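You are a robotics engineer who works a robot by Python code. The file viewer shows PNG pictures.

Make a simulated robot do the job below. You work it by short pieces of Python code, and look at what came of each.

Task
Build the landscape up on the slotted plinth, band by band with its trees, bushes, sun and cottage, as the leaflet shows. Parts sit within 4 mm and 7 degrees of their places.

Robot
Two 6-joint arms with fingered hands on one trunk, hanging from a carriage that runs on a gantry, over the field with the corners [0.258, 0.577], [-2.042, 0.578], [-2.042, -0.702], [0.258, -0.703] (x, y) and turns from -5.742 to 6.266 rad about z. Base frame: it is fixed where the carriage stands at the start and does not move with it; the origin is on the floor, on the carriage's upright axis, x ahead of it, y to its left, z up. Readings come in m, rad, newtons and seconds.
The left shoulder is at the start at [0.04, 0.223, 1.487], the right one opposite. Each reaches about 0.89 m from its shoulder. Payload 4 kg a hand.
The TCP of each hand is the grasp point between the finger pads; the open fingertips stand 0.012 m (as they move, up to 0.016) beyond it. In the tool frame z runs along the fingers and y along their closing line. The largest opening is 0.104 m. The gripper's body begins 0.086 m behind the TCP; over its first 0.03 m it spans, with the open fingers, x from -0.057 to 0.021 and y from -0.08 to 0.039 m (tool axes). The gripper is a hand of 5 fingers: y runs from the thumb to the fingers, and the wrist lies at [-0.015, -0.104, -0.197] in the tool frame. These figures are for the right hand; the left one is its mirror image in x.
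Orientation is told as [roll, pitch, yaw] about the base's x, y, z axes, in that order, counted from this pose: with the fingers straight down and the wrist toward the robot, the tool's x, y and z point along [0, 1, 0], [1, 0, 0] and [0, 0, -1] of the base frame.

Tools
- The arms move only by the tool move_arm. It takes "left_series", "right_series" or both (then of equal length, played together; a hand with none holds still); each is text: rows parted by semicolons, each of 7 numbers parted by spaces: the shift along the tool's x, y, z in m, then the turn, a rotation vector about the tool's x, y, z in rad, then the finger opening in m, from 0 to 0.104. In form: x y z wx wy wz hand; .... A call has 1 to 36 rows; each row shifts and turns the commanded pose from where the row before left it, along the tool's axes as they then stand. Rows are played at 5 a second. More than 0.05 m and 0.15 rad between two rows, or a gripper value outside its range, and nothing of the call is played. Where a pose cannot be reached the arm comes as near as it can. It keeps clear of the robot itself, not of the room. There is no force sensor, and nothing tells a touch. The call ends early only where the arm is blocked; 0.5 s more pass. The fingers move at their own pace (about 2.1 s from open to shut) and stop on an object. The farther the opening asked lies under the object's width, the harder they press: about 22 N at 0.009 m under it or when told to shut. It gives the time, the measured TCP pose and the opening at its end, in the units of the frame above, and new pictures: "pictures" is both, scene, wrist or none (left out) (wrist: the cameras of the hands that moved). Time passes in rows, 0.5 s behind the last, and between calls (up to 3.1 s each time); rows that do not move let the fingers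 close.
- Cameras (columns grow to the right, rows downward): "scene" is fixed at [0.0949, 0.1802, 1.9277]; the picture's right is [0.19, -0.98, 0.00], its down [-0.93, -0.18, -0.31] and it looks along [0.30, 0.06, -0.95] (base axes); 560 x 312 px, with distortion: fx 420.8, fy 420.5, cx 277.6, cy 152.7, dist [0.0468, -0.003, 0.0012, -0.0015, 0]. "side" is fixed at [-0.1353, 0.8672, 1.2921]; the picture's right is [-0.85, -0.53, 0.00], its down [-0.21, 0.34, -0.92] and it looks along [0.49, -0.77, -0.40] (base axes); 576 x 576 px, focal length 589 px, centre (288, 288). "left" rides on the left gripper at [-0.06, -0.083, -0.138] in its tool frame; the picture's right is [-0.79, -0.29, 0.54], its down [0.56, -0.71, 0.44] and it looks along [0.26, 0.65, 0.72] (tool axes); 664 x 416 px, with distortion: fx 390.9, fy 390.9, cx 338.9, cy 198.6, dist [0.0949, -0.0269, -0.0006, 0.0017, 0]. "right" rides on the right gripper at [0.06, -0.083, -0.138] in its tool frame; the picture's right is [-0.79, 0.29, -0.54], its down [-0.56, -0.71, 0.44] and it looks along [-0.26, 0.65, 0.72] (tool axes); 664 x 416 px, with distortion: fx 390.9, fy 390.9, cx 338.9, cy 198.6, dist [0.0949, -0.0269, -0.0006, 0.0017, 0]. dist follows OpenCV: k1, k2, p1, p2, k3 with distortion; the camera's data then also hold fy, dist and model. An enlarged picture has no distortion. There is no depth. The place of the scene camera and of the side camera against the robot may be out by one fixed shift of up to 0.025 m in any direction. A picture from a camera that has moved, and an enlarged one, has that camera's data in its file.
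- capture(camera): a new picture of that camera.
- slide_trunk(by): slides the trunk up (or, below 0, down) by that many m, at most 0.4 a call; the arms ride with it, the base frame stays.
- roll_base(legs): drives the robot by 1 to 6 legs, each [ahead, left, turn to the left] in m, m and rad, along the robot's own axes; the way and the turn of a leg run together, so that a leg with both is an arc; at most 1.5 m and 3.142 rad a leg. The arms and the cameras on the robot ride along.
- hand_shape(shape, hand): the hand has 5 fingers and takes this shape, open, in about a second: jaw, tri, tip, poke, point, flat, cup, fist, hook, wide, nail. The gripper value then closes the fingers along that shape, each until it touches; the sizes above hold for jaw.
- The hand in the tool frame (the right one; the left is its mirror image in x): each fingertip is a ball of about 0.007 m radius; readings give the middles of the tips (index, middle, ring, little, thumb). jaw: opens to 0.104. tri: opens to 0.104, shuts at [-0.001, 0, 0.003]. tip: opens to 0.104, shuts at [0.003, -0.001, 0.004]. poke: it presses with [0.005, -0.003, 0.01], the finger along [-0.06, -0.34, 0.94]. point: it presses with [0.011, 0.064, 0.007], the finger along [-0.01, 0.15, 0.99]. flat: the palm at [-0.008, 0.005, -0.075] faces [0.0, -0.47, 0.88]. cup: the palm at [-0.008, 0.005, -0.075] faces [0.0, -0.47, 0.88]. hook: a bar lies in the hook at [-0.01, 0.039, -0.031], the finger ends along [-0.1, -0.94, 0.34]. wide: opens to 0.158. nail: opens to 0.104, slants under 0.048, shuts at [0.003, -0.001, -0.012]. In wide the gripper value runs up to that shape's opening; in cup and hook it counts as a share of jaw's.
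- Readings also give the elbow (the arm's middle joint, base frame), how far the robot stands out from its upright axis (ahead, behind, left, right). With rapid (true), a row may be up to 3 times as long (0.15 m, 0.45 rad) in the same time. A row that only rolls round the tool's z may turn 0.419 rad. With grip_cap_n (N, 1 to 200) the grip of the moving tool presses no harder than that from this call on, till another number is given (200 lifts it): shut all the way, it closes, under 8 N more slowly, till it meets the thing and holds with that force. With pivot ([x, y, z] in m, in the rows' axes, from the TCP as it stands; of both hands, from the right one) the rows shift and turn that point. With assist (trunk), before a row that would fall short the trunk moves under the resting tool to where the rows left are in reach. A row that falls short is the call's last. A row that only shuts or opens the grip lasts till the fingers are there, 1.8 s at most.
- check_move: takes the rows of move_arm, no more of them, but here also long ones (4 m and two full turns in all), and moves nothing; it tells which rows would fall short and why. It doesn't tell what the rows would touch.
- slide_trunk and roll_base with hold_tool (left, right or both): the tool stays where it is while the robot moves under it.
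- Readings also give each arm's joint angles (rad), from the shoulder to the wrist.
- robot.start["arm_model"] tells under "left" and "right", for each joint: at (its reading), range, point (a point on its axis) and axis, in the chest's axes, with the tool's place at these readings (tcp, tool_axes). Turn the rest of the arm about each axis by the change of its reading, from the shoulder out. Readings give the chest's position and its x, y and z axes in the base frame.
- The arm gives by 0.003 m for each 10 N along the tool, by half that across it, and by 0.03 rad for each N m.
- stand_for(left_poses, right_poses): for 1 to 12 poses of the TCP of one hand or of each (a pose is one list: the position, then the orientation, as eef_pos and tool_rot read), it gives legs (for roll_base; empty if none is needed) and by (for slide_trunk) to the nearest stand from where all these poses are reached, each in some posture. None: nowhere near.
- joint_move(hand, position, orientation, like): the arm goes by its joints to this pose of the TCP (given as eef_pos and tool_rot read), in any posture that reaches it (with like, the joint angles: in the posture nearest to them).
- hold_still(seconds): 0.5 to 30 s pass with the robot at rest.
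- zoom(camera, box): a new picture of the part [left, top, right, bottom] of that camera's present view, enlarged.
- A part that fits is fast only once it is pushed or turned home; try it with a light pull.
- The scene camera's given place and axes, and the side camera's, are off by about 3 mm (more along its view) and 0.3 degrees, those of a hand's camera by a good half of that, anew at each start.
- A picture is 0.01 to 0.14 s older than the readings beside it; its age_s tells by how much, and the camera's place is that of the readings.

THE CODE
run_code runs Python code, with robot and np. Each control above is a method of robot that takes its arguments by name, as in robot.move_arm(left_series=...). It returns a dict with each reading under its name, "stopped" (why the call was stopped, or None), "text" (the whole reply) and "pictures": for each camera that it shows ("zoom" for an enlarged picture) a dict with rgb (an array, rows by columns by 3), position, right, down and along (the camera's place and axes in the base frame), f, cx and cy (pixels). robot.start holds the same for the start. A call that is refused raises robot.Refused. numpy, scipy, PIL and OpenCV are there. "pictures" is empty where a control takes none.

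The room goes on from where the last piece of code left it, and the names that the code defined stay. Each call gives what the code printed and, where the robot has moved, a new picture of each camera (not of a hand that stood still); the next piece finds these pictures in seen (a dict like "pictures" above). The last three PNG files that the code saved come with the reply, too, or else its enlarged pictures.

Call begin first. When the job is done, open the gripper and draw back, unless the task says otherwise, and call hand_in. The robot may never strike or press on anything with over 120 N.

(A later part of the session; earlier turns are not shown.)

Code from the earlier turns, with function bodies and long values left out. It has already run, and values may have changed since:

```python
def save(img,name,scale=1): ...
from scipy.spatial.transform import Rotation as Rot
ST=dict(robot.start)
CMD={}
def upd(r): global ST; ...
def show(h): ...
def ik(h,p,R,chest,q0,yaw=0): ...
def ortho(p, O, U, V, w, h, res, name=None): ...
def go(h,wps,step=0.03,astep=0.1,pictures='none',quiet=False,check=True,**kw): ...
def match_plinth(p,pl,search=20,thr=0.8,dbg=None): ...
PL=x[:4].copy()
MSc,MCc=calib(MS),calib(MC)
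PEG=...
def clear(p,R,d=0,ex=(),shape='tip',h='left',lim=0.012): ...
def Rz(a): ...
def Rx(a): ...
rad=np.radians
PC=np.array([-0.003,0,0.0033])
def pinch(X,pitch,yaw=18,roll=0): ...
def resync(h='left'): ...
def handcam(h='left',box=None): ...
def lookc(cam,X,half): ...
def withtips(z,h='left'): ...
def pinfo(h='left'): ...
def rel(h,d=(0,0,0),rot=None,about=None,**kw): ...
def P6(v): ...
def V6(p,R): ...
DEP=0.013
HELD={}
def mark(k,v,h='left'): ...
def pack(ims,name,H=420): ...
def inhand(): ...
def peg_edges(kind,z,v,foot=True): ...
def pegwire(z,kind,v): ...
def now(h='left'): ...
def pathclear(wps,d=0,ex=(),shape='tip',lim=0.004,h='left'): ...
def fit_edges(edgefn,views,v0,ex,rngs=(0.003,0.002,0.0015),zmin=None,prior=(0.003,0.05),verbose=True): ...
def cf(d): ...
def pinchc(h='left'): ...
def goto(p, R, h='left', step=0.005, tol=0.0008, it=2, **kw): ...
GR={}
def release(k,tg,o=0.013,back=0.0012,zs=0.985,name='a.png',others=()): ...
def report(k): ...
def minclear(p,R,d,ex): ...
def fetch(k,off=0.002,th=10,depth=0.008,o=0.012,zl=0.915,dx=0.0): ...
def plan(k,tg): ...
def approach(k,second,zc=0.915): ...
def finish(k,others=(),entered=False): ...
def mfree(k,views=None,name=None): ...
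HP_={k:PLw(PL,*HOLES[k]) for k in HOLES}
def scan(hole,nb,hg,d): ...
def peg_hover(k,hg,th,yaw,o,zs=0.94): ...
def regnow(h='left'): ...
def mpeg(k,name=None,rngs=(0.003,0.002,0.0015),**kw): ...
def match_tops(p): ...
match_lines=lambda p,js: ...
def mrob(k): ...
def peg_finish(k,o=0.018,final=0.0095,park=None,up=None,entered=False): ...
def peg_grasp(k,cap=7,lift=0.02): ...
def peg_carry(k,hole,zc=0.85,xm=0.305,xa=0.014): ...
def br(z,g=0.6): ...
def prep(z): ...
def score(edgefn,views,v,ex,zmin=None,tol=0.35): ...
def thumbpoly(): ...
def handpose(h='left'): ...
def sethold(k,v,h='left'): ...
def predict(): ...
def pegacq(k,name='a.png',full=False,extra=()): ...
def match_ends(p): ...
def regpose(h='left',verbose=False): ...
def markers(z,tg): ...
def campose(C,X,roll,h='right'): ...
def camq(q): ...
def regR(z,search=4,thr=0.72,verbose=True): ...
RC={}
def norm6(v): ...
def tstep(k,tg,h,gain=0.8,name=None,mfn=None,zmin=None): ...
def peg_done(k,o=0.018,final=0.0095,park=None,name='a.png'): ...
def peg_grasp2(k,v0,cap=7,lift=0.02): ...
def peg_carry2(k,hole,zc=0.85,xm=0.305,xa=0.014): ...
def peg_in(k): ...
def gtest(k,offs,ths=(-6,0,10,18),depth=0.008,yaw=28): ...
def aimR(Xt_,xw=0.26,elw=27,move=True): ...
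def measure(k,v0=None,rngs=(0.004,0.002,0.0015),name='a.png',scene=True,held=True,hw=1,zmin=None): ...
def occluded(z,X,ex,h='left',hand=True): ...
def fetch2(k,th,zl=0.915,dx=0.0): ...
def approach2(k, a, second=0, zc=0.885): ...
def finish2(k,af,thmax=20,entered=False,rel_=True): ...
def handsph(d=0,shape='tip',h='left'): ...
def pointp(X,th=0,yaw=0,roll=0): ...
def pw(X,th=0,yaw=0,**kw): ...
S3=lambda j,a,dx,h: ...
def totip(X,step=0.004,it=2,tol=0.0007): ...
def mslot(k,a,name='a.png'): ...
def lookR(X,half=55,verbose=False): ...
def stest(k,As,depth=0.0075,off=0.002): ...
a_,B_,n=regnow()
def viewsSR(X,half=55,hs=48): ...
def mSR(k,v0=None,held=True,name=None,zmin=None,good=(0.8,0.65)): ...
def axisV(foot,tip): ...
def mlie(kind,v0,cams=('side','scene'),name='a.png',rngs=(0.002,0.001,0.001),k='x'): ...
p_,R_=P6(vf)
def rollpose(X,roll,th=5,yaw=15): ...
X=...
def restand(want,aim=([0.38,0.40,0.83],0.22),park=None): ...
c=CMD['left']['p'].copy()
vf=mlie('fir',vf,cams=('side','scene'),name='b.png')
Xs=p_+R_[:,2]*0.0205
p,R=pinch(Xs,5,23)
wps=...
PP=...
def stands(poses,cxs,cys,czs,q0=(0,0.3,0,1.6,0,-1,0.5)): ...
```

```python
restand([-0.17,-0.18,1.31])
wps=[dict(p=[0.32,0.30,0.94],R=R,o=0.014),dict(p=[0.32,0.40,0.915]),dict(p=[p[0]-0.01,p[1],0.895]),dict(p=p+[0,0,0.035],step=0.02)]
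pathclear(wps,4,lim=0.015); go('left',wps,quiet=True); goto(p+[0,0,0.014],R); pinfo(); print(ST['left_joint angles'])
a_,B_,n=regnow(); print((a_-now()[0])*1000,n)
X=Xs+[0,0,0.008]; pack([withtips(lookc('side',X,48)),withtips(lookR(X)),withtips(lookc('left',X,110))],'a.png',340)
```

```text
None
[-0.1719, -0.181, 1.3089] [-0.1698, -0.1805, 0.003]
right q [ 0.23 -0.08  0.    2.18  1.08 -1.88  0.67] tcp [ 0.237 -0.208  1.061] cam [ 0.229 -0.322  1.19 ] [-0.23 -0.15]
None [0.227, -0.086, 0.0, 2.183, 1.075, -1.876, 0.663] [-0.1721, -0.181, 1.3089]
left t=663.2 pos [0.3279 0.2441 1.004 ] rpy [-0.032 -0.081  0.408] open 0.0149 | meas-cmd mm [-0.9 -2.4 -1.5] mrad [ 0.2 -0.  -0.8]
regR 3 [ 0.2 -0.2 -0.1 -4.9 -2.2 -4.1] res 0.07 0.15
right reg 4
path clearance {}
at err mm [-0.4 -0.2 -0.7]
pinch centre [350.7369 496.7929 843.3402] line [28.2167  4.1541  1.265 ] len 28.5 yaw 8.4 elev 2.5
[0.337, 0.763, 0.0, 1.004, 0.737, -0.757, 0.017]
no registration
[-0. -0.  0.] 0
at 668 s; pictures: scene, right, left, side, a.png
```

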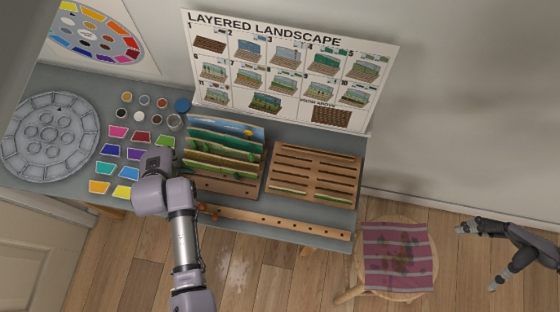

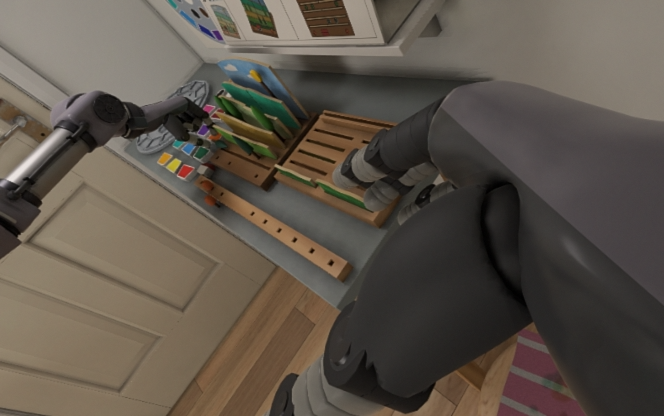

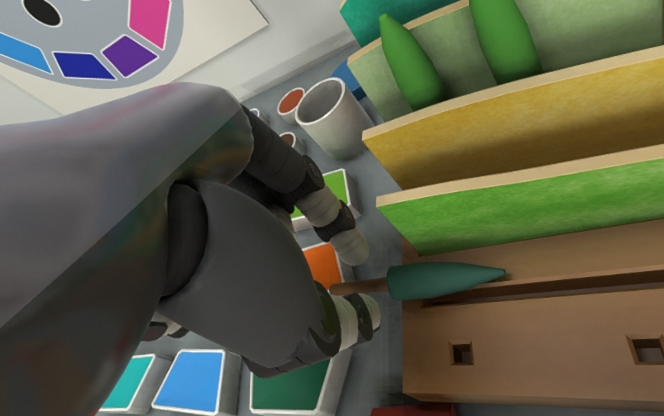

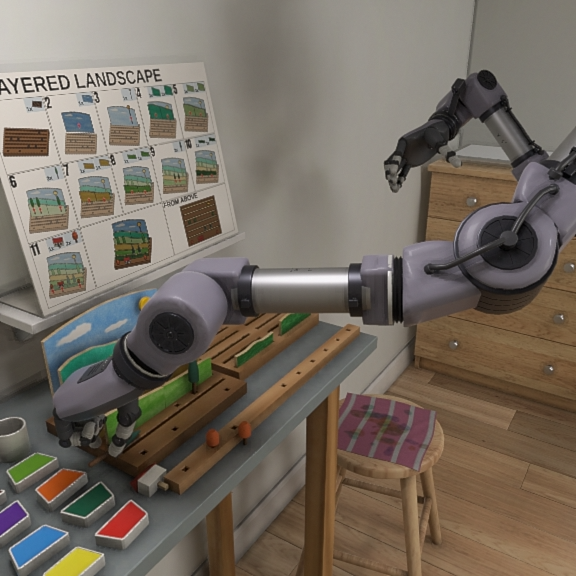

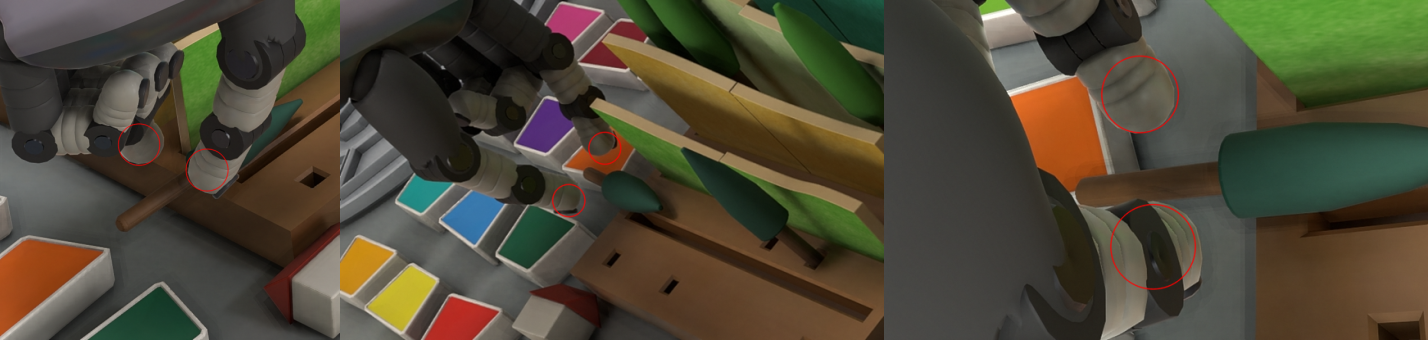

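```python
def handoff(fn,v,k='x',name=None,wirefn=None,half=140,extra_prior=0.004):
    # shift of a known standing/lying thing as the hand camera sees it (in the frame of now())
    p,R=P6(v); Xl=fn(handcam('left',[290,215,560,385]),v)[0]; c=p+R@Xl.mean(0); z=prep(lookc('left',c,half)); best=None
    for d0 in ((0,0,0),(1.5,0,0),(-1.5,0,0),(0,1.5,0),(0,-1.5,0)):
        w=fit_edges(fn,[z],np.r_[v[:3]+np.array(d0)/1000,v[3:]],[k],(0.002,0.001,0.0007),prior=(extra_prior,0.0005),verbose=False); g,t=score(fn,[z],w,[k],tol=0.25)
        if best is None or g[0]>best[0]: best=(g[0],t[0],w)
    w=best[2]; fit_edges(fn,[z],w,[k],(0.0007,),prior=(0.0001,0.0005),verbose=False); print('hand offset mm',np.round((w[:3]-v[:3])*1000,2),best[:2])
    return w[:3]-v[:3],z,w
goto(p+[0.0008,0.0005,0.005],R); pinfo()
d,z,w=handoff(lambda z,v:peg_edges('fir',z,v),vf)
X=Xs+[0,0,0.004]; pack([withtips(lookc('side',X,48)),withtips(pegwire(z,'fir',w))],'a.png',420)
```

```text
at err mm [-0.5 -0.8  0.7]
pinch centre [351.3889 496.6396 835.7573] line [28.2159  4.1759  1.2111] len 28.5 yaw 8.4 elev 2.4
hand offset mm [ 0.03 -0.31  0.28] (63, 66)
at 670 s; pictures: scene, left, side, a.png
```

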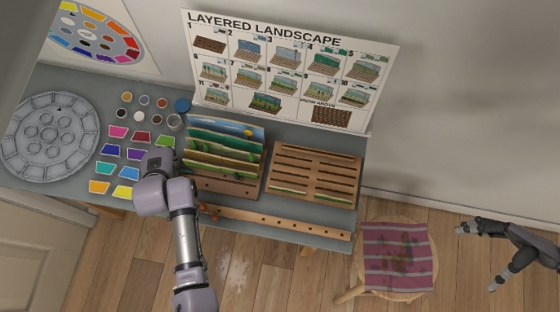

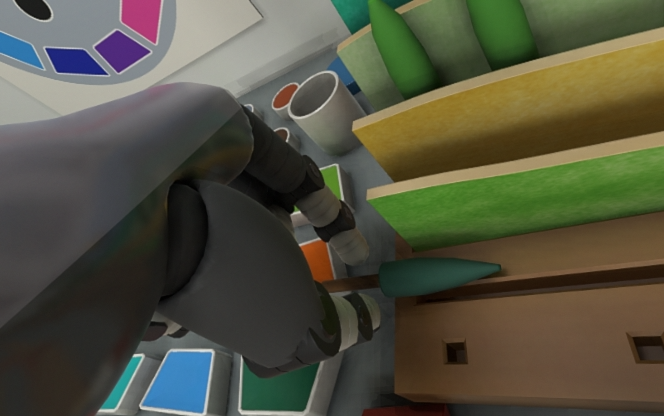

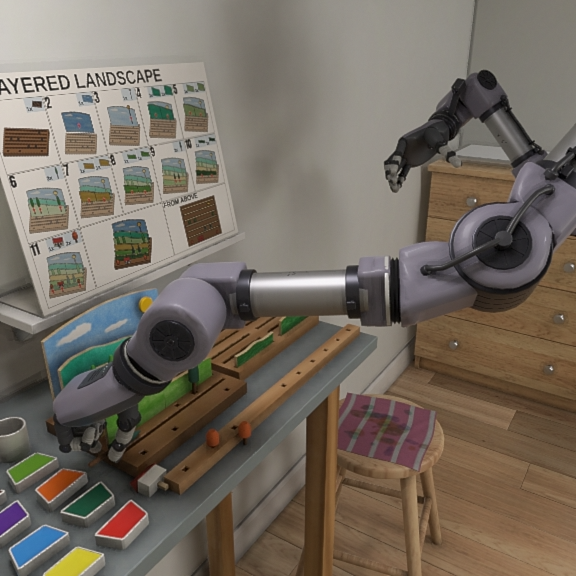

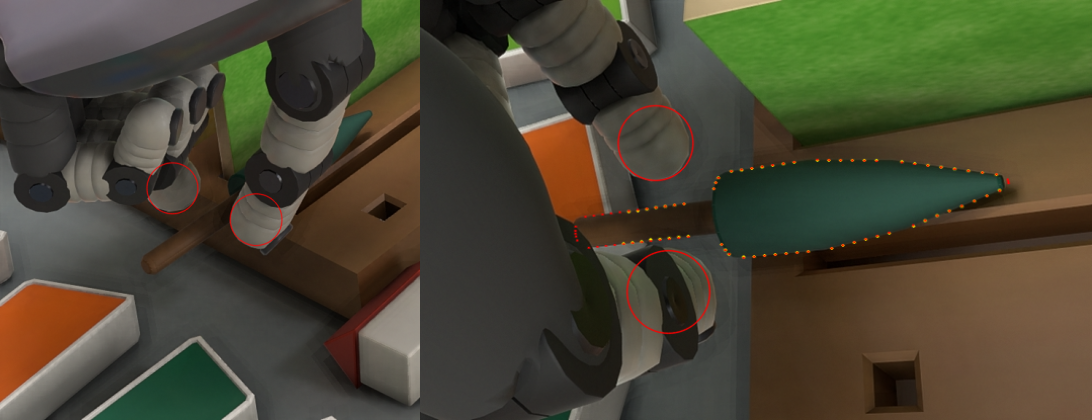

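```python
def topinch(X,it=3,tol=0.0005,step=0.003):
    for i in range(it):
        e=np.array(X)-pinchc()
        if max(abs(e))<tol: break
        go('left',rel('left',e*(1 if i==0 else 0.7),step=step,n=2),quiet=True,check=False)
    print('pinch err',np.round((pinchc()-X)*1000,1))
topinch(Xs+[0.0003,-0.0005,-0.0006],tol=0.0006)
d,z,w=handoff(lambda z,v:peg_edges('fir',z,v),vf); print('stem rel pinch',np.round((Xs+d-pinchc())*1000,1))
```

```text
pinch err [-0.5 -0.8 -0.3]
hand offset mm [ 0.24 -0.03  0.65] (58, 61)
stem rel pinch [0.4 1.3 1.6]
at 673 s; pictures: scene, left, side, 2124_zoom.png, 2125_zoom.png
```

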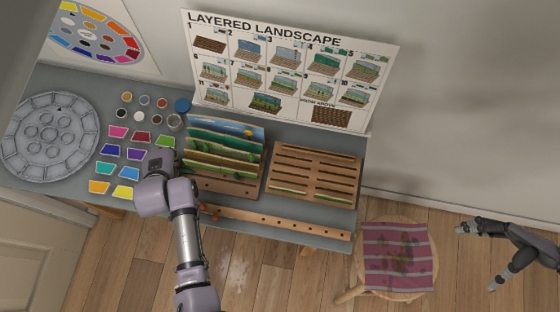

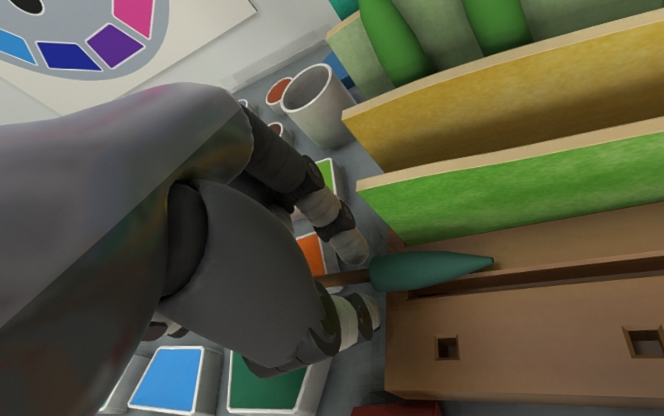

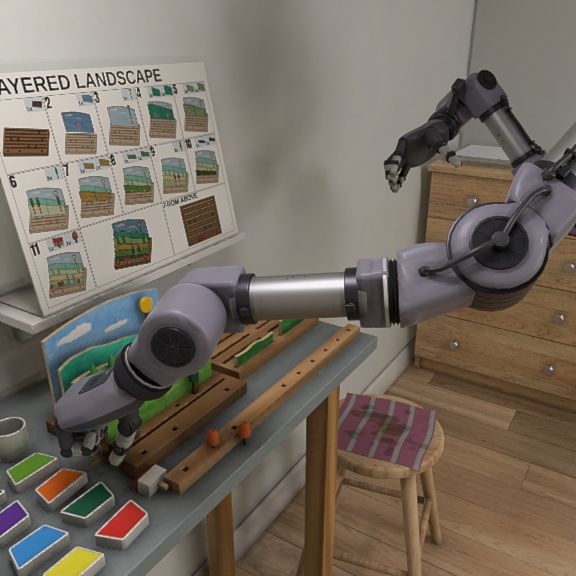

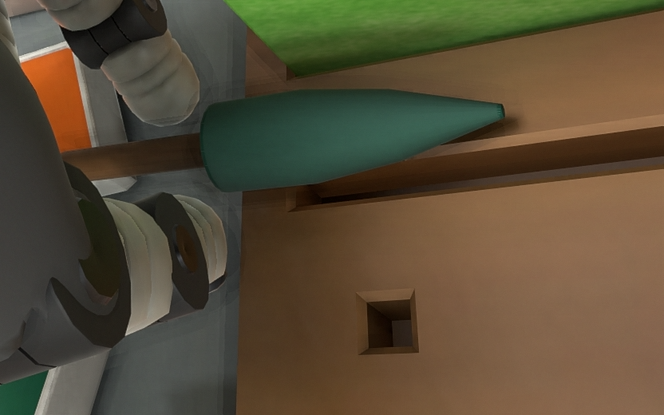

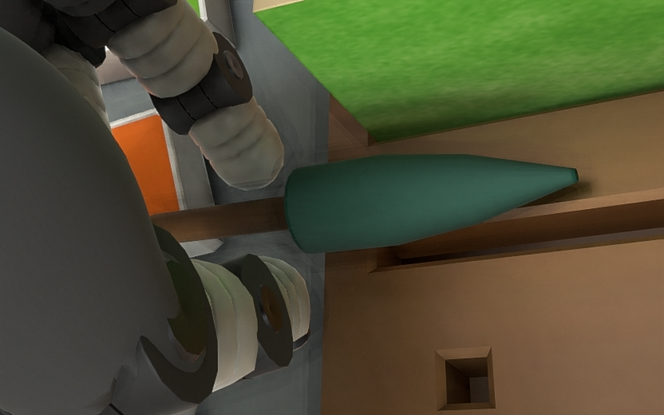

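```python
mark('firB',vf); go('left',[dict(o=0.0,n=3)],grip_cap_n=5,quiet=True); pinfo()
go('left',rel('left',(0,0,0.008),step=0.002),quiet=True); pinfo()
PEG['firB']=(0,0,0,'fir')
v=mlie('fir',predict(),cams=('side','right','left'),k='firB',rngs=(0.004,0.002,0.001)); mark('firB',v); inhand()
```

```text
pinch centre [352.217  498.641  829.4036] line [17.1934 -1.2747  0.5119] len 17.2 yaw -4.2 elev 1.7
pinch centre [352.516  498.0291 837.2773] line [16.812  -0.6579  0.6656] len 16.8 yaw -2.2 elev 2.3
   fit [35, 44, 48] [42, 51, 56] foot [353.5 519.  835.9] axis [-0.092 -0.992  0.09 ] mid40 [349.8 478.8 839.5]
   in hand [16.5  9.   4. ] [-95.66  -5.12 118.38]
at 675 s; pictures: scene, left, side, a.png
```

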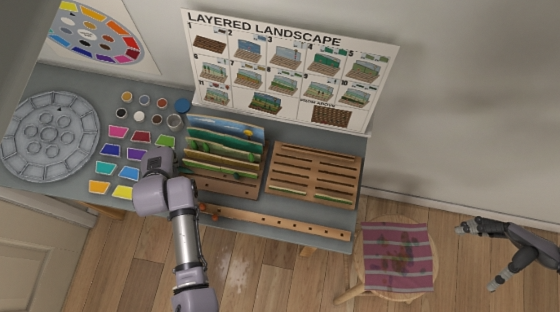

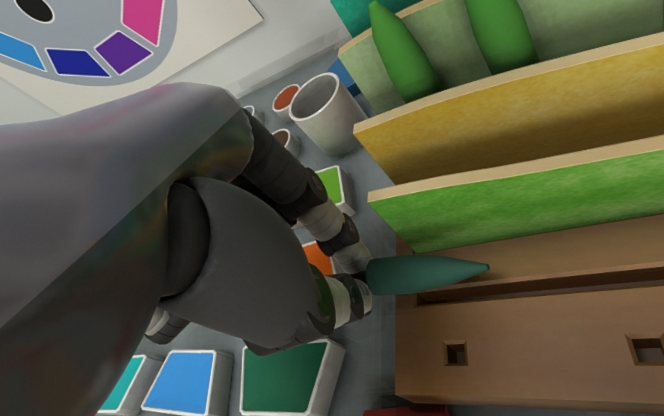

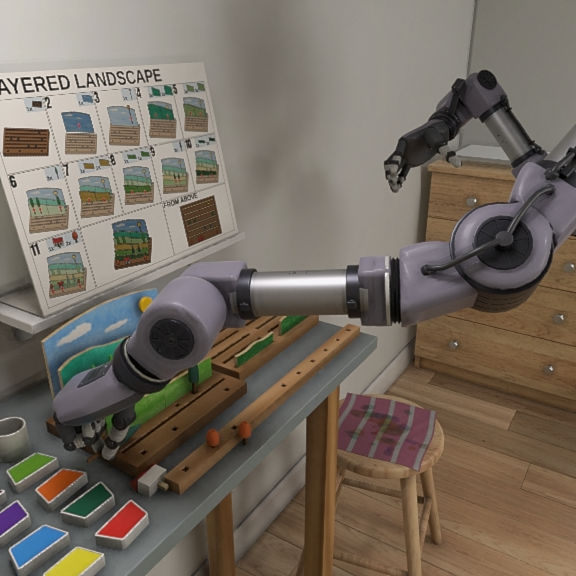

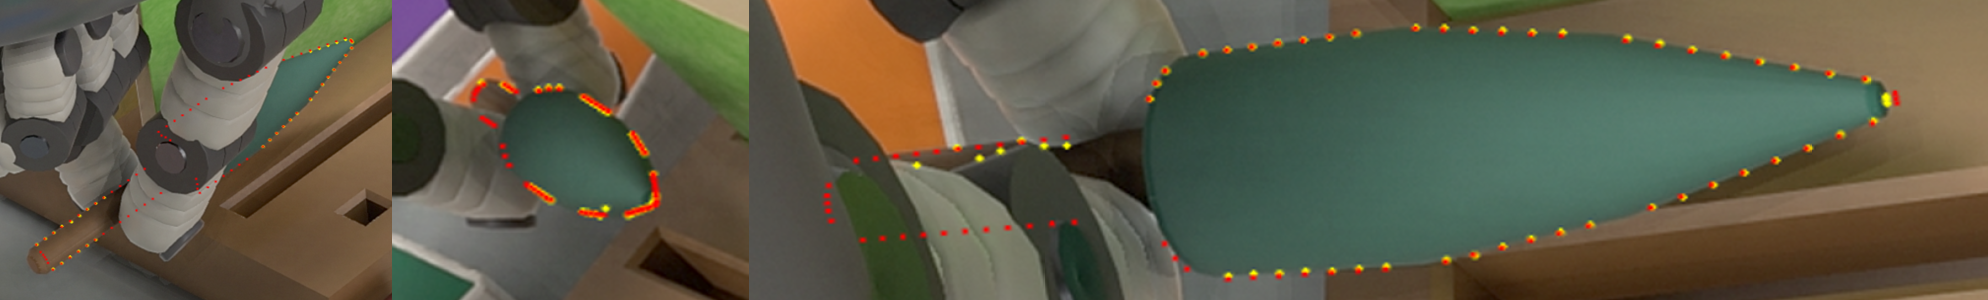

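```python
def bringR(target,Rw,ref=np.zeros(3),**kw):
    # held thing to orientation Rw with its local point ref at target
    a,B=P6(HELD['v']); cp,cR=HELD['c']; Q=Rw@B.T; a=a+B@ref
    return dict(p=np.array(target)+Q@(cp-a),R=Q@cR,**kw)
def alignax(B,ax):
    a=B[:,2]; r=np.cross(a,ax); s=np.linalg.norm(r)
    return (Rot.from_rotvec(r/s*np.arctan2(s,a@ax)).as_matrix() if s>1e-9 else np.eye(3))@B
a,B=P6(HELD['v']); Rw=alignax(B,np.array([0,-1,0.])); M=np.array([0,0,0.0405]); m=a+B@M
wps=[bringR(m+[-0.005,0,0.012],B,M,step=0.006),bringR([0.31,m[1],0.875],Rw,M,step=0.015),bringR([0.305,0.25,0.878],Rw,M,step=0.025),bringR([0.36,0.16,0.878],Rw,M,step=0.025),bringR([0.4107,0.10,0.868],Rw,M,step=0.02),bringR([0.4107,0.10,0.838],Rw,M,step=0.008)]
w=pathclear(wps,0,ex=['firB'],lim=0.01)
go('left',wps,quiet=True); pinfo()
v=mlie('fir',predict(),cams=('side','left'),k='firB',rngs=(0.005,0.003,0.002,0.001)); mark('firB',v); inhand()
```

```text
path clearance {'pans': (9.9, 'thumb'), 'rack': (6.4, 'thumb')}
pinch centre [413.8717 118.9595 837.4932] line [15.8449  2.5053  1.0502] len 16.1 yaw 9.0 elev 3.7
   fit [15, 27] [27, 61] foot [415.3 143.1 835.5] axis [ 0.02  -1.    -0.001] mid40 [416.1 102.6 835.4]
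   in hand [17.3 11.9  8. ] [-95.37  -5.24 117.06]
at 682 s; pictures: scene, left, side, a.png
```

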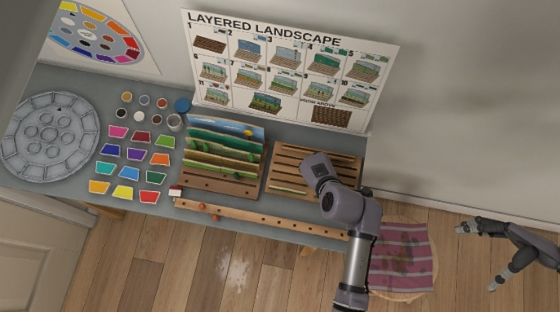

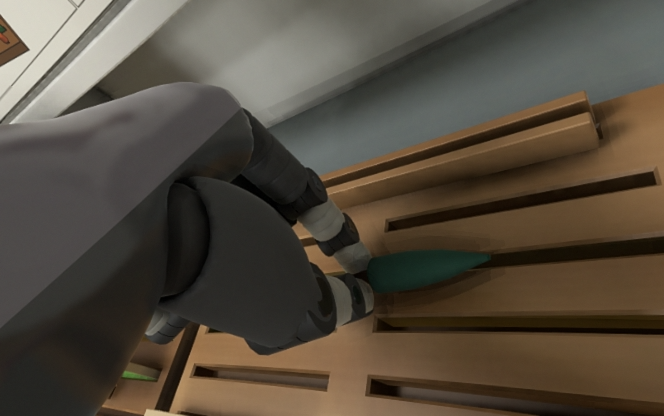

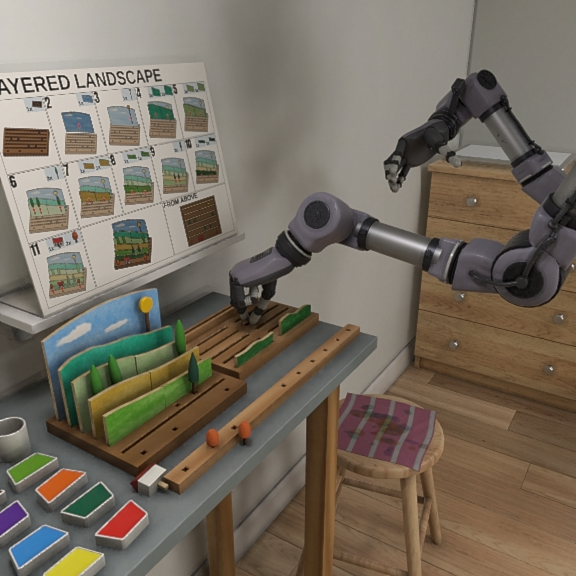

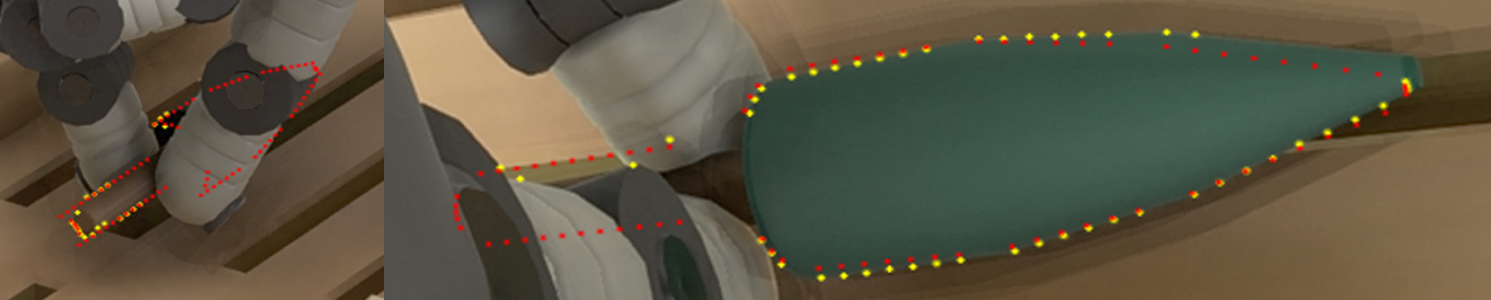

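```python
print(DEP)
O=np.array([0.43,0.01,0]); 
for zz in (0.820,0.821,0.822,0.8228,0.8236,0.8245):
    A=ortho(MSc,np.array([0.335,0.245,zz]),np.array([0,-1,0.]),np.array([1,0,0.]),0.235,0.012,0.0003).astype(np.float32).mean(2); Bm=ortho(MCc,np.array([0.335,0.245,zz]),np.array([0,-1,0.]),np.array([1,0,0.]),0.235,0.012,0.0003).astype(np.float32).mean(2)
zs=lookc('side',[0.40,0.235,0.8228],48); zc=lookc('scene',[0.40,0.235,0.8228],47)
ims=[]
for z_ in (zs,zc): ims.append(br(dict(rgb=ortho(z_,np.array([0.44,0.26,0.8228]),np.array([0,-1,0.]),np.array([-1,0,0.]),0.05,0.08,0.0002)),0.7)['rgb'])
pack(ims,'a.png',400)
pc=pinchc(); z=prep(lookc('left',pc+[0,-0.025,0],135)); best=None
for yw in (-4,0,4,8):
    Rw_=Rz(rad(yw))@Rw; v0=V6(pc-Rw_[:,2]*0.0205,Rw_); w=fit_edges(lambda z,v:peg_edges('fir',z,v),[z],v0,['firB'],(0.003,0.002,0.001),prior=(0.002,0.08),verbose=False); g,t=score(lambda z,v:peg_edges('fir',z,v),[z],w,['firB'])
    a,B=P6(w); print(g,t,np.round(a*1000,1),np.round(B[:,2],3),np.round((a+B[:,2]*0.0205-pc)*1000,1))
    if best is None or g[0]>best[0]: best=(g[0],w)
v=best[1]; mark('firB',v); save(pegwire(z,'fir',v),'b.png')
```

```text
0.013
[55] [59] [412.7 140.  836.9] [ 0.036 -0.998  0.047] [-0.5  0.6  0.4]
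[55] [59] [412.5 140.2 837.1] [ 0.042 -0.998  0.036] [-0.5  0.8  0.4]
[52] [59] [412.1 140.4 837.7] [ 0.054 -0.998  0.016] [-0.7  1.   0.5]
[52] [60] [411.7 140.4 838.2] [ 0.064 -0.998  0.001] [-0.8  1.   0.7]
at 682 s; pictures: a.png, b.png
```

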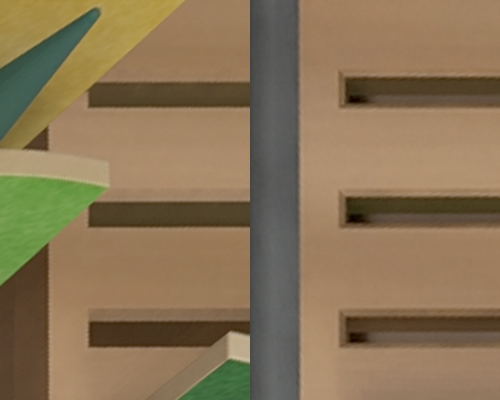

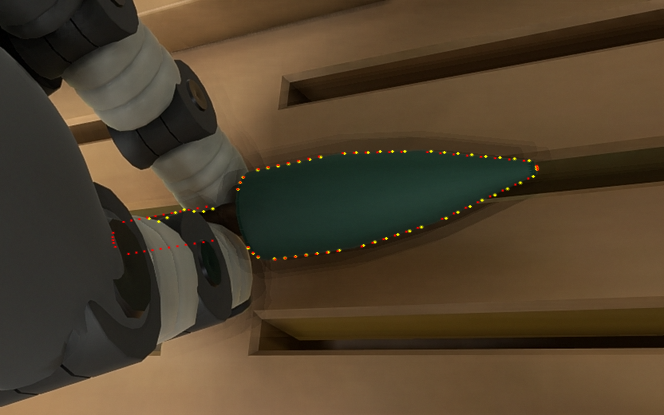

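```python
a,B=P6(HELD['v']); Rw=alignax(B,np.array([0,-1,0.]))
go('left',[bringR([0.4107,0.095,0.8335],Rw,M,step=0.003),dict(n=1)],quiet=True); pinfo()
e=np.array([0.4107,pinchc()[1],0.8308])-pinchc(); go('left',rel('left',e,step=0.001,n=2),quiet=True,check=False); pinfo()
z=lookc('side',pinchc(),48)
go('left',[dict(o=0.008,n=2)],quiet=True,check=False); go('left',[dict(o=0.016,n=2)],quiet=True,check=False); pinfo(); HELD['k']=None
c=CMD['left']['p'].copy(); go('left',[dict(p=c+[0,0.003,0.012],step=0.003),dict(p=c+[-0.01,0.01,0.07],step=0.015),dict(p=[0.33,0.26,0.96],o=0.024)],quiet=True)
v=mlie('fir',V6(np.array([0.4107,0.1355,0.8303]),Rw),cams=('side','scene'),rngs=(0.005,0.003,0.002,0.001))
```

```text
pinch centre [411.1193 113.9893 833.3862] line [15.9097  2.0013  1.1478] len 16.1 yaw 7.2 elev 4.1
pinch centre [409.986  114.9945 830.4328] line [15.911   2.0064  1.1206] len 16.1 yaw 7.2 elev 4.0
pinch centre [412.2982 115.0419 831.6158] line [29.974   7.5732  0.9356] len 30.9 yaw 14.2 elev 1.7
   fit [60, 67] [84, 84] foot [407.1 138.1 829.6] axis [ 0.132 -0.991  0.01 ] mid40 [412.4  98.  830. ]
at 690 s; pictures: scene, left, side, a.png
```

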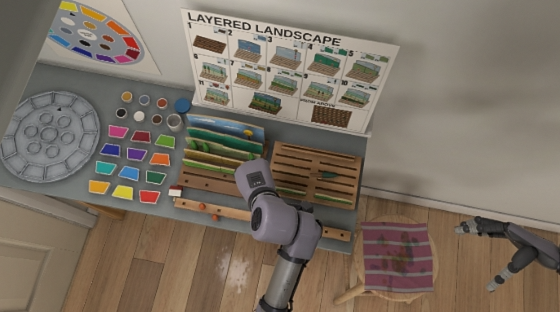

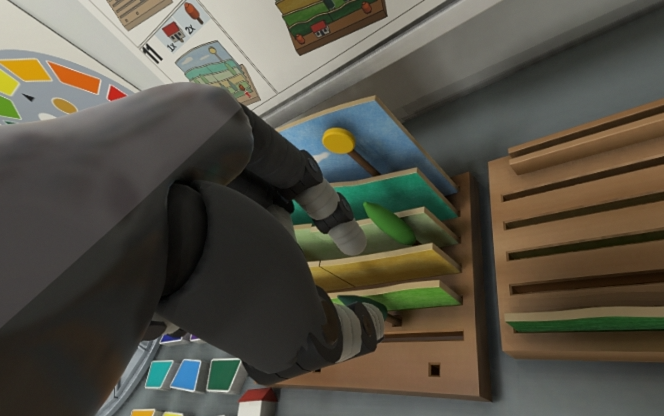

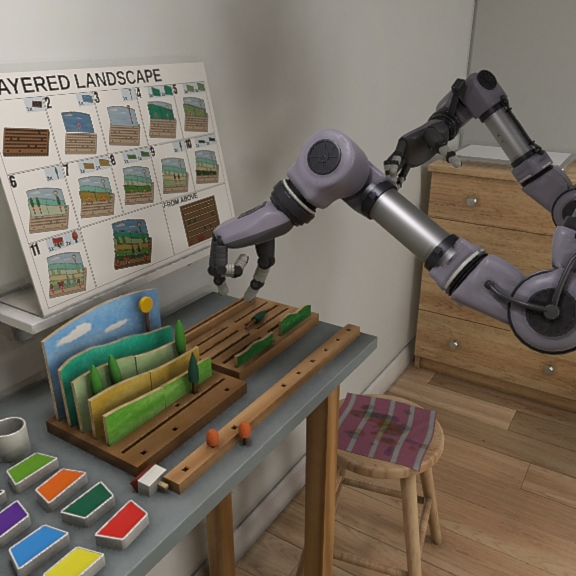

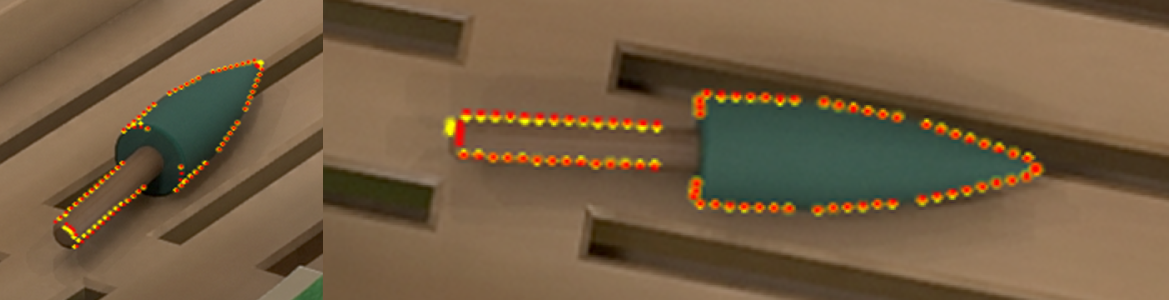

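```python
vf=v; a,B=P6(vf); ax=B[:,2]; yw0=np.degrees(np.arctan2(ax[0],-ax[1])); print(yw0)
PEG['firA']=(PEG['firA'][0]-0.001,PEG['firA'][1]+0.0005,0.8122,'fir')
for roll in (30,40,48,55):
  for hg in (0.0405,0.044):
    R1=Rz(rad(yw0))@rollpose([0,0,0],roll,4,15.5)[1]; p1=a+ax*hg-R1@PC; c1=clear(p1,R1,7,ex=['firB','rack'],lim=0.02); s='roll %d hg %.3f pick %s |'%(roll,hg,min([(v_[0],k_) for k_,v_ in c1.items()]))
    for yw in (65,75,85,95):
        R2=Rz(rad(yw))@Rx(rad(-90))@Rz(-rad(yw0))@R1; X=HP_['fir1']+[0,0,hg-0.007]; c2=clear(X-R2@PC,R2,6.5,ex=['firB'],lim=0.03); m=sorted([(float(v_[0]),k_,v_[1]) for k_,v_ in c2.items()])[0]; s+=' %d:%.1f %s/%s'%(yw,*m)
    print(s)
save(np.zeros((8,8,3)),'c.png')
```

```text
7.5969705680793025
roll 30 hg 0.041 pick (np.float64(14.0), 'table') | 65:-2.8 L3/index 75:-0.2 L3/index 85:1.6 firA/thumb 95:-1.7 firA/thumb
roll 30 hg 0.044 pick (np.float64(14.0), 'table') | 65:-0.8 L3/index 75:1.1 L3/index 85:2.1 firA/thumb 95:-1.1 firA/thumb
roll 40 hg 0.041 pick (np.float64(13.9), 'table') | 65:-2.6 L3/index 75:-0.1 L3/index 85:1.0 firA/thumb 95:-2.4 firA/thumb
roll 40 hg 0.044 pick (np.float64(13.9), 'table') | 65:-0.7 L3/index 75:1.3 L3/index 85:1.6 firA/thumb 95:-1.8 firA/thumb
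roll 48 hg 0.041 pick (np.float64(13.8), 'table') | 65:-2.6 L3/index 75:-0.0 L3/index 85:0.2 firA/thumb 95:-3.5 firA/thumb
roll 48 hg 0.044 pick (np.float64(13.8), 'table') | 65:-0.5 L3/index 75:1.4 L3/index 85:0.8 firA/thumb 95:-2.8 firA/thumb
roll 55 hg 0.041 pick (np.float64(13.8), 'table') | 65:-2.5 L3/index 75:0.0 L3/index 85:-0.8 firA/thumb 95:-4.3 firA/thumb
roll 55 hg 0.044 pick (np.float64(13.8), 'table') | 65:-0.4 L3/index 75:1.5 L3/index 85:-0.1 firA/thumb 95:-3.5 firA/thumb
at 690 s; pictures: c.png
```

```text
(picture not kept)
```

```python
hg=0.046
for roll in (45,55,62):
    R1=Rz(rad(yw0))@rollpose([0,0,0],roll,4,15.5)[1]; p1=a+ax*hg-R1@PC; c1=clear(p1,R1,7,ex=['firB'],lim=0.02); s='roll %d pick %s\n    '%(roll,cf(c1))
    for yw in (20,35,45,55,65,75):
        R2=Rz(rad(yw))@Rx(rad(-90))@Rz(-rad(yw0))@R1; X=HP_['fir1']+[0,0,hg-0.0065]; c2=clear(X-R2@PC,R2,8,ex=['firB'],lim=0.03); m=sorted([(float(v_[0]),k_,v_[1]) for k_,v_ in c2.items()])[0]; s+=' %d:%.1f %s/%s'%(yw,*m)
    print(s)
R1=Rz(rad(yw0))@rollpose([0,0,0],55,4,15.5)[1]; p1=a+ax*hg-R1@PC
def slerp(Ra,Rb,t): return Rot.from_rotvec(t*Rot.from_matrix(Rb@Ra.T).as_rotvec()).as_matrix()@Ra
R2=Rz(rad(60))@Rx(rad(-90))@Rz(-rad(yw0))@R1; X=HP_['fir1']+[0,0,hg-0.0065]
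PP=[(p1+[0,0,0.08],R1),(p1,R1),(p1+[0,0,0.06],R1)]+[(np.array([0.41,0.10+0.08*t,0.92])-slerp(R1,R2,t)@PC,slerp(R1,R2,t)) for t in (0.25,0.5,0.75,1)]+[(np.array([0.31,0.25,0.90])-R2@PC,R2),(np.array([0.31,0.364,0.90])-R2@PC,R2),(X-R2@PC,R2)]
stands(PP,(-0.13,-0.18),(-0.26,-0.29),(1.27,1.32))
save(np.zeros((8,8,3)),'c.png')
```

```text
roll 45 pick {'rack': (-1.9, 'thumb'), 'table': (13.9, 'thumb')}
     20:0.6 R4/index 35:0.3 R4/index 45:0.3 L3/index 55:0.2 L3/index 65:1.0 L3/index 75:2.7 L3/index
roll 55 pick {'rack': (-2.0, 'thumb'), 'table': (13.8, 'thumb')}
     20:0.9 R4/index 35:0.5 R4/index 45:0.6 L3/index 55:0.5 L3/index 65:1.3 L3/index 75:2.2 firA/thumb
roll 62 pick {'rack': (-2.0, 'thumb'), 'table': (13.8, 'thumb')}
     20:1.0 R4/index 35:0.7 R4/index 45:0.8 L3/index 55:0.7 L3/index 65:1.4 L3/index 75:1.2 firA/thumb
-0.13 -0.26 1.27 err 0.0154 q1 -0.70..0.27 q2 -0.19..1.41 q4 1.24..2.06 q6 -1.45..-0.63 q5 -1.43..0.34 q7 0.29..2.59
-0.13 -0.26 1.32 err 0.0000 q1 -0.48..0.22 q2 -0.16..1.10 q4 1.06..1.93 q6 -1.31..-0.66 q5 -1.51..0.27 q7 0.46..2.18
-0.13 -0.29 1.27 err 0.0148 q1 -0.71..0.26 q2 -0.11..1.43 q4 1.25..1.98 q6 -1.43..-0.52 q5 -1.36..0.41 q7 0.27..2.61
-0.13 -0.29 1.32 err 0.0000 q1 -0.46..0.22 q2 -0.09..1.12 q4 1.07..1.87 q6 -1.29..-0.59 q5 -1.45..0.35 q7 0.45..2.13
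-0.18 -0.26 1.27 err 0.0000 q1 -0.24..0.40 q2 -0.16..1.07 q4 1.02..1.93 q6 -1.39..-0.84 q5 -1.44..0.40 q7 0.36..1.94
-0.18 -0.26 1.32 err 0.0000 q1 -0.16..0.39 q2 -0.13..0.89 q4 0.81..1.80 q6 -1.25..-0.77 q5 -1.54..0.32 q7 0.54..1.83
-0.18 -0.29 1.27 err 0.0000 q1 -0.22..0.40 q2 -0.09..1.09 q4 1.03..1.88 q6 -1.37..-0.78 q5 -1.38..0.47 q7 0.34..1.95
-0.18 -0.29 1.32 err 0.0000 q1 -0.17..0.38 q2 -0.08..0.92 q4 0.82..1.75 q6 -1.23..-0.72 q5 -1.49..0.40 q7 0.52..1.86
at 690 s; pictures: c.png
```

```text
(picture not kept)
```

```python
go('left',[dict(p=[0.34,0.24,0.98])],quiet=True)
restand([-0.18,-0.30,1.31],aim=([0.38,0.36,0.83],0.20))
vf=mlie('fir',vf,cams=('side','scene'),name='b.png'); a,B=P6(vf); ax=B[:,2]; yw0=np.degrees(np.arctan2(ax[0],-ax[1]))
R1=Rz(rad(yw0))@rollpose([0,0,0],55,4,15.5)[1]; Xg=a+ax*hg; p1=Xg-R1@PC
wps=[dict(p=[0.38,0.12,0.97],R=R1,o=0.021),dict(p=p1+[0,0,0.08]),dict(p=p1+[0,0,0.03],step=0.015)]
pathclear(wps,8,lim=0.015); go('left',wps,quiet=True); goto(p1+[0,0,0.016],R1); pinfo(); print(Xg,ST['left_joint angles'])
d,z,w=handoff(lambda z,v:peg_edges('fir',z,v),vf)
pack([withtips(lookc('side',Xg,48)),withtips(pegwire(z,'fir',w))],'a.png',420)
```

```text
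None
[-0.1782, -0.3024, 1.3098] [-0.1741, -0.3006, 0.002]
right q [ 0.29 -0.08  0.    2.26  1.1  -1.88  0.65] tcp [ 0.233 -0.329  1.106] cam [ 0.208 -0.444  1.231] [-0.23 -0.09]
None [0.295, -0.087, 0.0, 2.257, 1.1, -1.885, 0.656] [-0.1784, -0.3025, 1.3098]
left t=692.6 pos [0.3306 0.1164 0.9799] rpy [ 0.084 -0.143  0.452] open 0.0198 | meas-cmd mm [-1.7 -2.3 -2.1] mrad [-1.5 -0.9 -0.4]
no right reg
Traceback (most recent call last):
  File "code186", line 2, in <module>
    restand([-0.18,-0.30,1.31],aim=([0.38,0.36,0.83],0.20))
    ~~~~~~~^^^^^^^^^^^^^^^^^^^^^^^^^^^^^^^^^^^^^^^^^^^^^^^^
  File "code173", line 7, in restand
    lookR(aim[0],verbose=True); print('right reg',RC['n'])
    ~~~~~^^^^^^^^^^^^^^^^^^^^^
  File "code150", line 13, in lookR
    else: raise RuntimeError('right view not registered')
          ^^^^^^^^^^^^^^^^^^^^^^^^^^^^^^^^^^^^^^^^^^^^^^^
RuntimeError: right view not registered
at 693 s; pictures: scene, right, left, side, 2162_zoom.png, 2163_zoom.png
```

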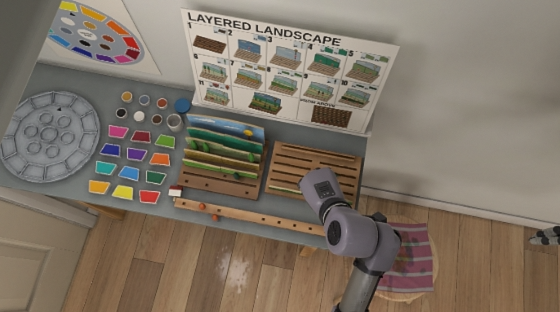

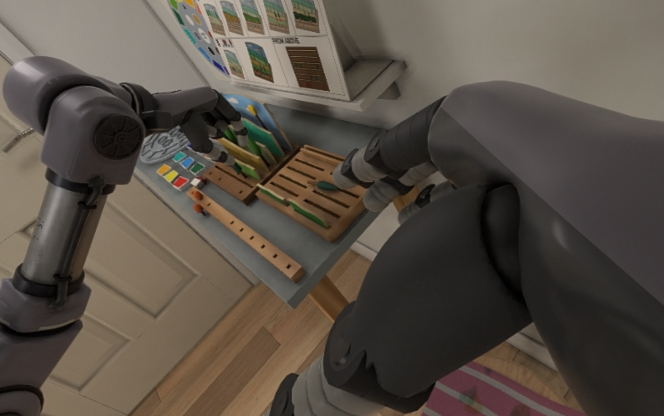

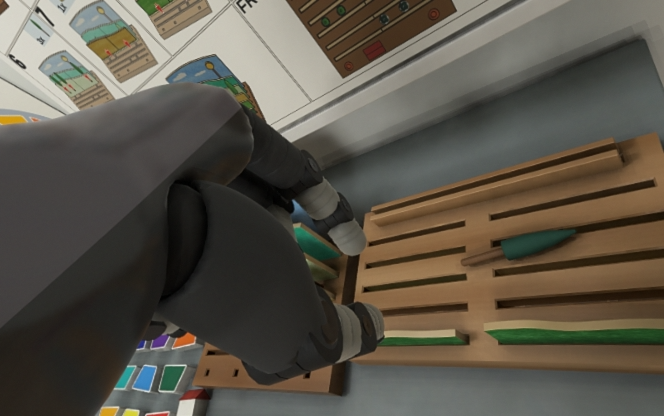

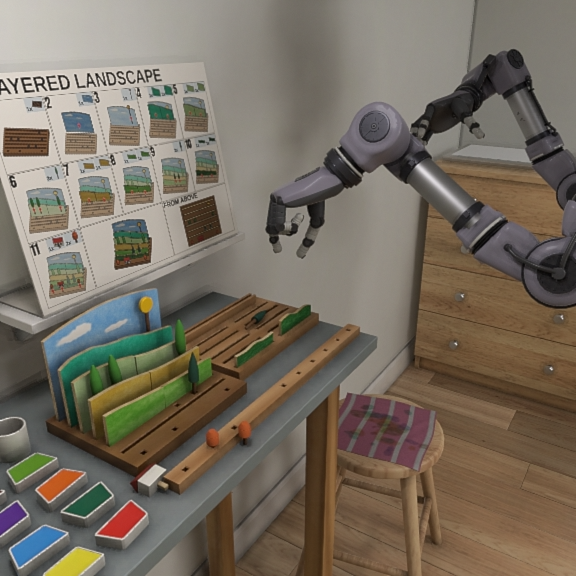

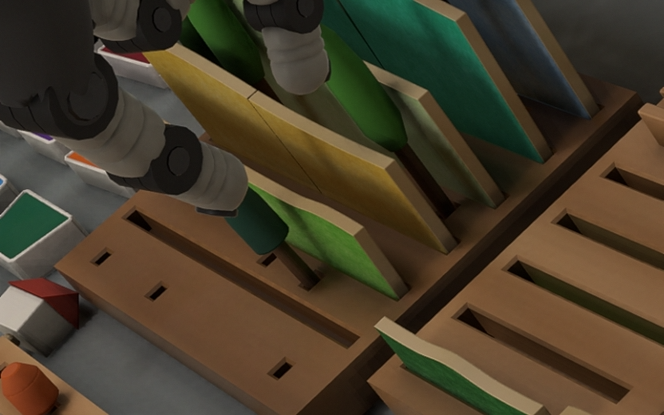

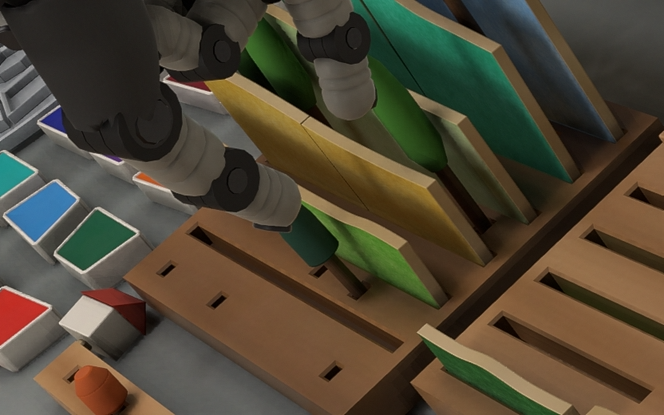

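```python
def initR(verbose=True):
    zz=lookc('right',[0.335,0.385,0.823],66)
    o=[x_ for x_ in match_plinth(zz,PL,18,0.75)]; print([(a_,b_,np.round(r_,2).tolist()) for a_,b_,u,r_ in o])
    z1,w=regR(zz,18,0.8); z2,w=regR(z1,3,0.75)
    assert z2['reg']>=3
    RC.update(pose={k_:z2[k_] for k_ in('position','right','down','along')},n=z2['reg'],w=w,key=ST['time'])
try: initR()
except Exception as e: print('fail',e)
save(np.zeros((8,8,3)),'c.png')
```

```text
[(24, 156, [0.94, -17.47, 4.84]), (80, 156, [0.94, -15.83, 4.84]), (190, 156, [0.93, -12.87, 4.88]), (10, 134, [0.93, -17.57, 4.54]), (210, 134, [0.91, -11.94, 4.47])]
regR 5 [ 0.8 -0.4 -0.5 -7.3 -8.1 -2.6] res 0.04 0.16
regR 5 [ 0.1 -0.  -0.2  0.1 -0.6  0.4] res 0.03 0.12
at 693 s; pictures: c.png
```

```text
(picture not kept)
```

```python
def initR():
    zz=lookc('right',[0.335,0.385,0.823],66); z1,w=regR(zz,19,0.85); z2,w=regR(z1,3,0.75)
    assert z2['reg']>=3
    RC.update(pose={k_:z2[k_] for k_ in('position','right','down','along')},n=z2['reg'],w=w,key=ST['time'])
def restand(want,aim=([0.38,0.40,0.83],0.22)):
    ch=np.array(ST['chest position']); d=np.array(want)-ch
    if d[2]>0.005: r=upd(robot.slide_trunk(by=float(d[2])))
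    if np.hypot(d[0],d[1])>0.005: r=upd(robot.roll_base(legs=[[float(d[0]),float(d[1]),0]])); print(r['stopped'])
    if d[2]<-0.005: r=upd(robot.slide_trunk(by=float(d[2])))
    print(ST['chest position'],ST['robot x, y, heading']); resync('left'); resync('right'); aimR(aim[0],xw=aim[1]); show('left'); initR()
vf=mlie('fir',vf,cams=('side','scene'),name=None); a,B=P6(vf); ax=B[:,2]; yw0=np.degrees(np.arctan2(ax[0],-ax[1]))
R1=Rz(rad(yw0))@rollpose([0,0,0],55,4,15.5)[1]; Xg=a+ax*hg; p1=Xg-R1@PC
wps=[dict(p=[0.38,0.12,0.96],R=R1,o=0.021),dict(p=p1+[0,0,0.08]),dict(p=p1+[0,0,0.03],step=0.015)]
pathclear(wps,8,lim=0.015); go('left',wps,quiet=True); goto(p1+[0,0,0.016],R1); pinfo(); print(Xg,ST['left_joint angles'])
d,z,w=handoff(lambda z,v:peg_edges('fir',z,v),vf)
pack([withtips(lookc('side',Xg,48)),withtips(pegwire(z,'fir',w))],'a.png',420)
```

```text
fit [65, 0] [84, 3] foot [408.3 137.3 828.6] axis [ 0.121 -0.992  0.02 ] mid40 [413.2  97.1 829.4]
path clearance {}
at err mm [ 0.4  0.6 -0.1]
pinch centre [412.8772  92.9698 844.3109] line [36.6162  6.6939  2.5623] len 37.3 yaw 10.4 elev 3.9
[0.4138 0.0916 0.8295] [0.353, -0.038, 0.0, 0.951, -1.419, -0.939, 0.726]
hand offset mm [-0.53 -1.94  0.97] (39, 54)
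at 698 s; pictures: scene, left, side, a.png
```

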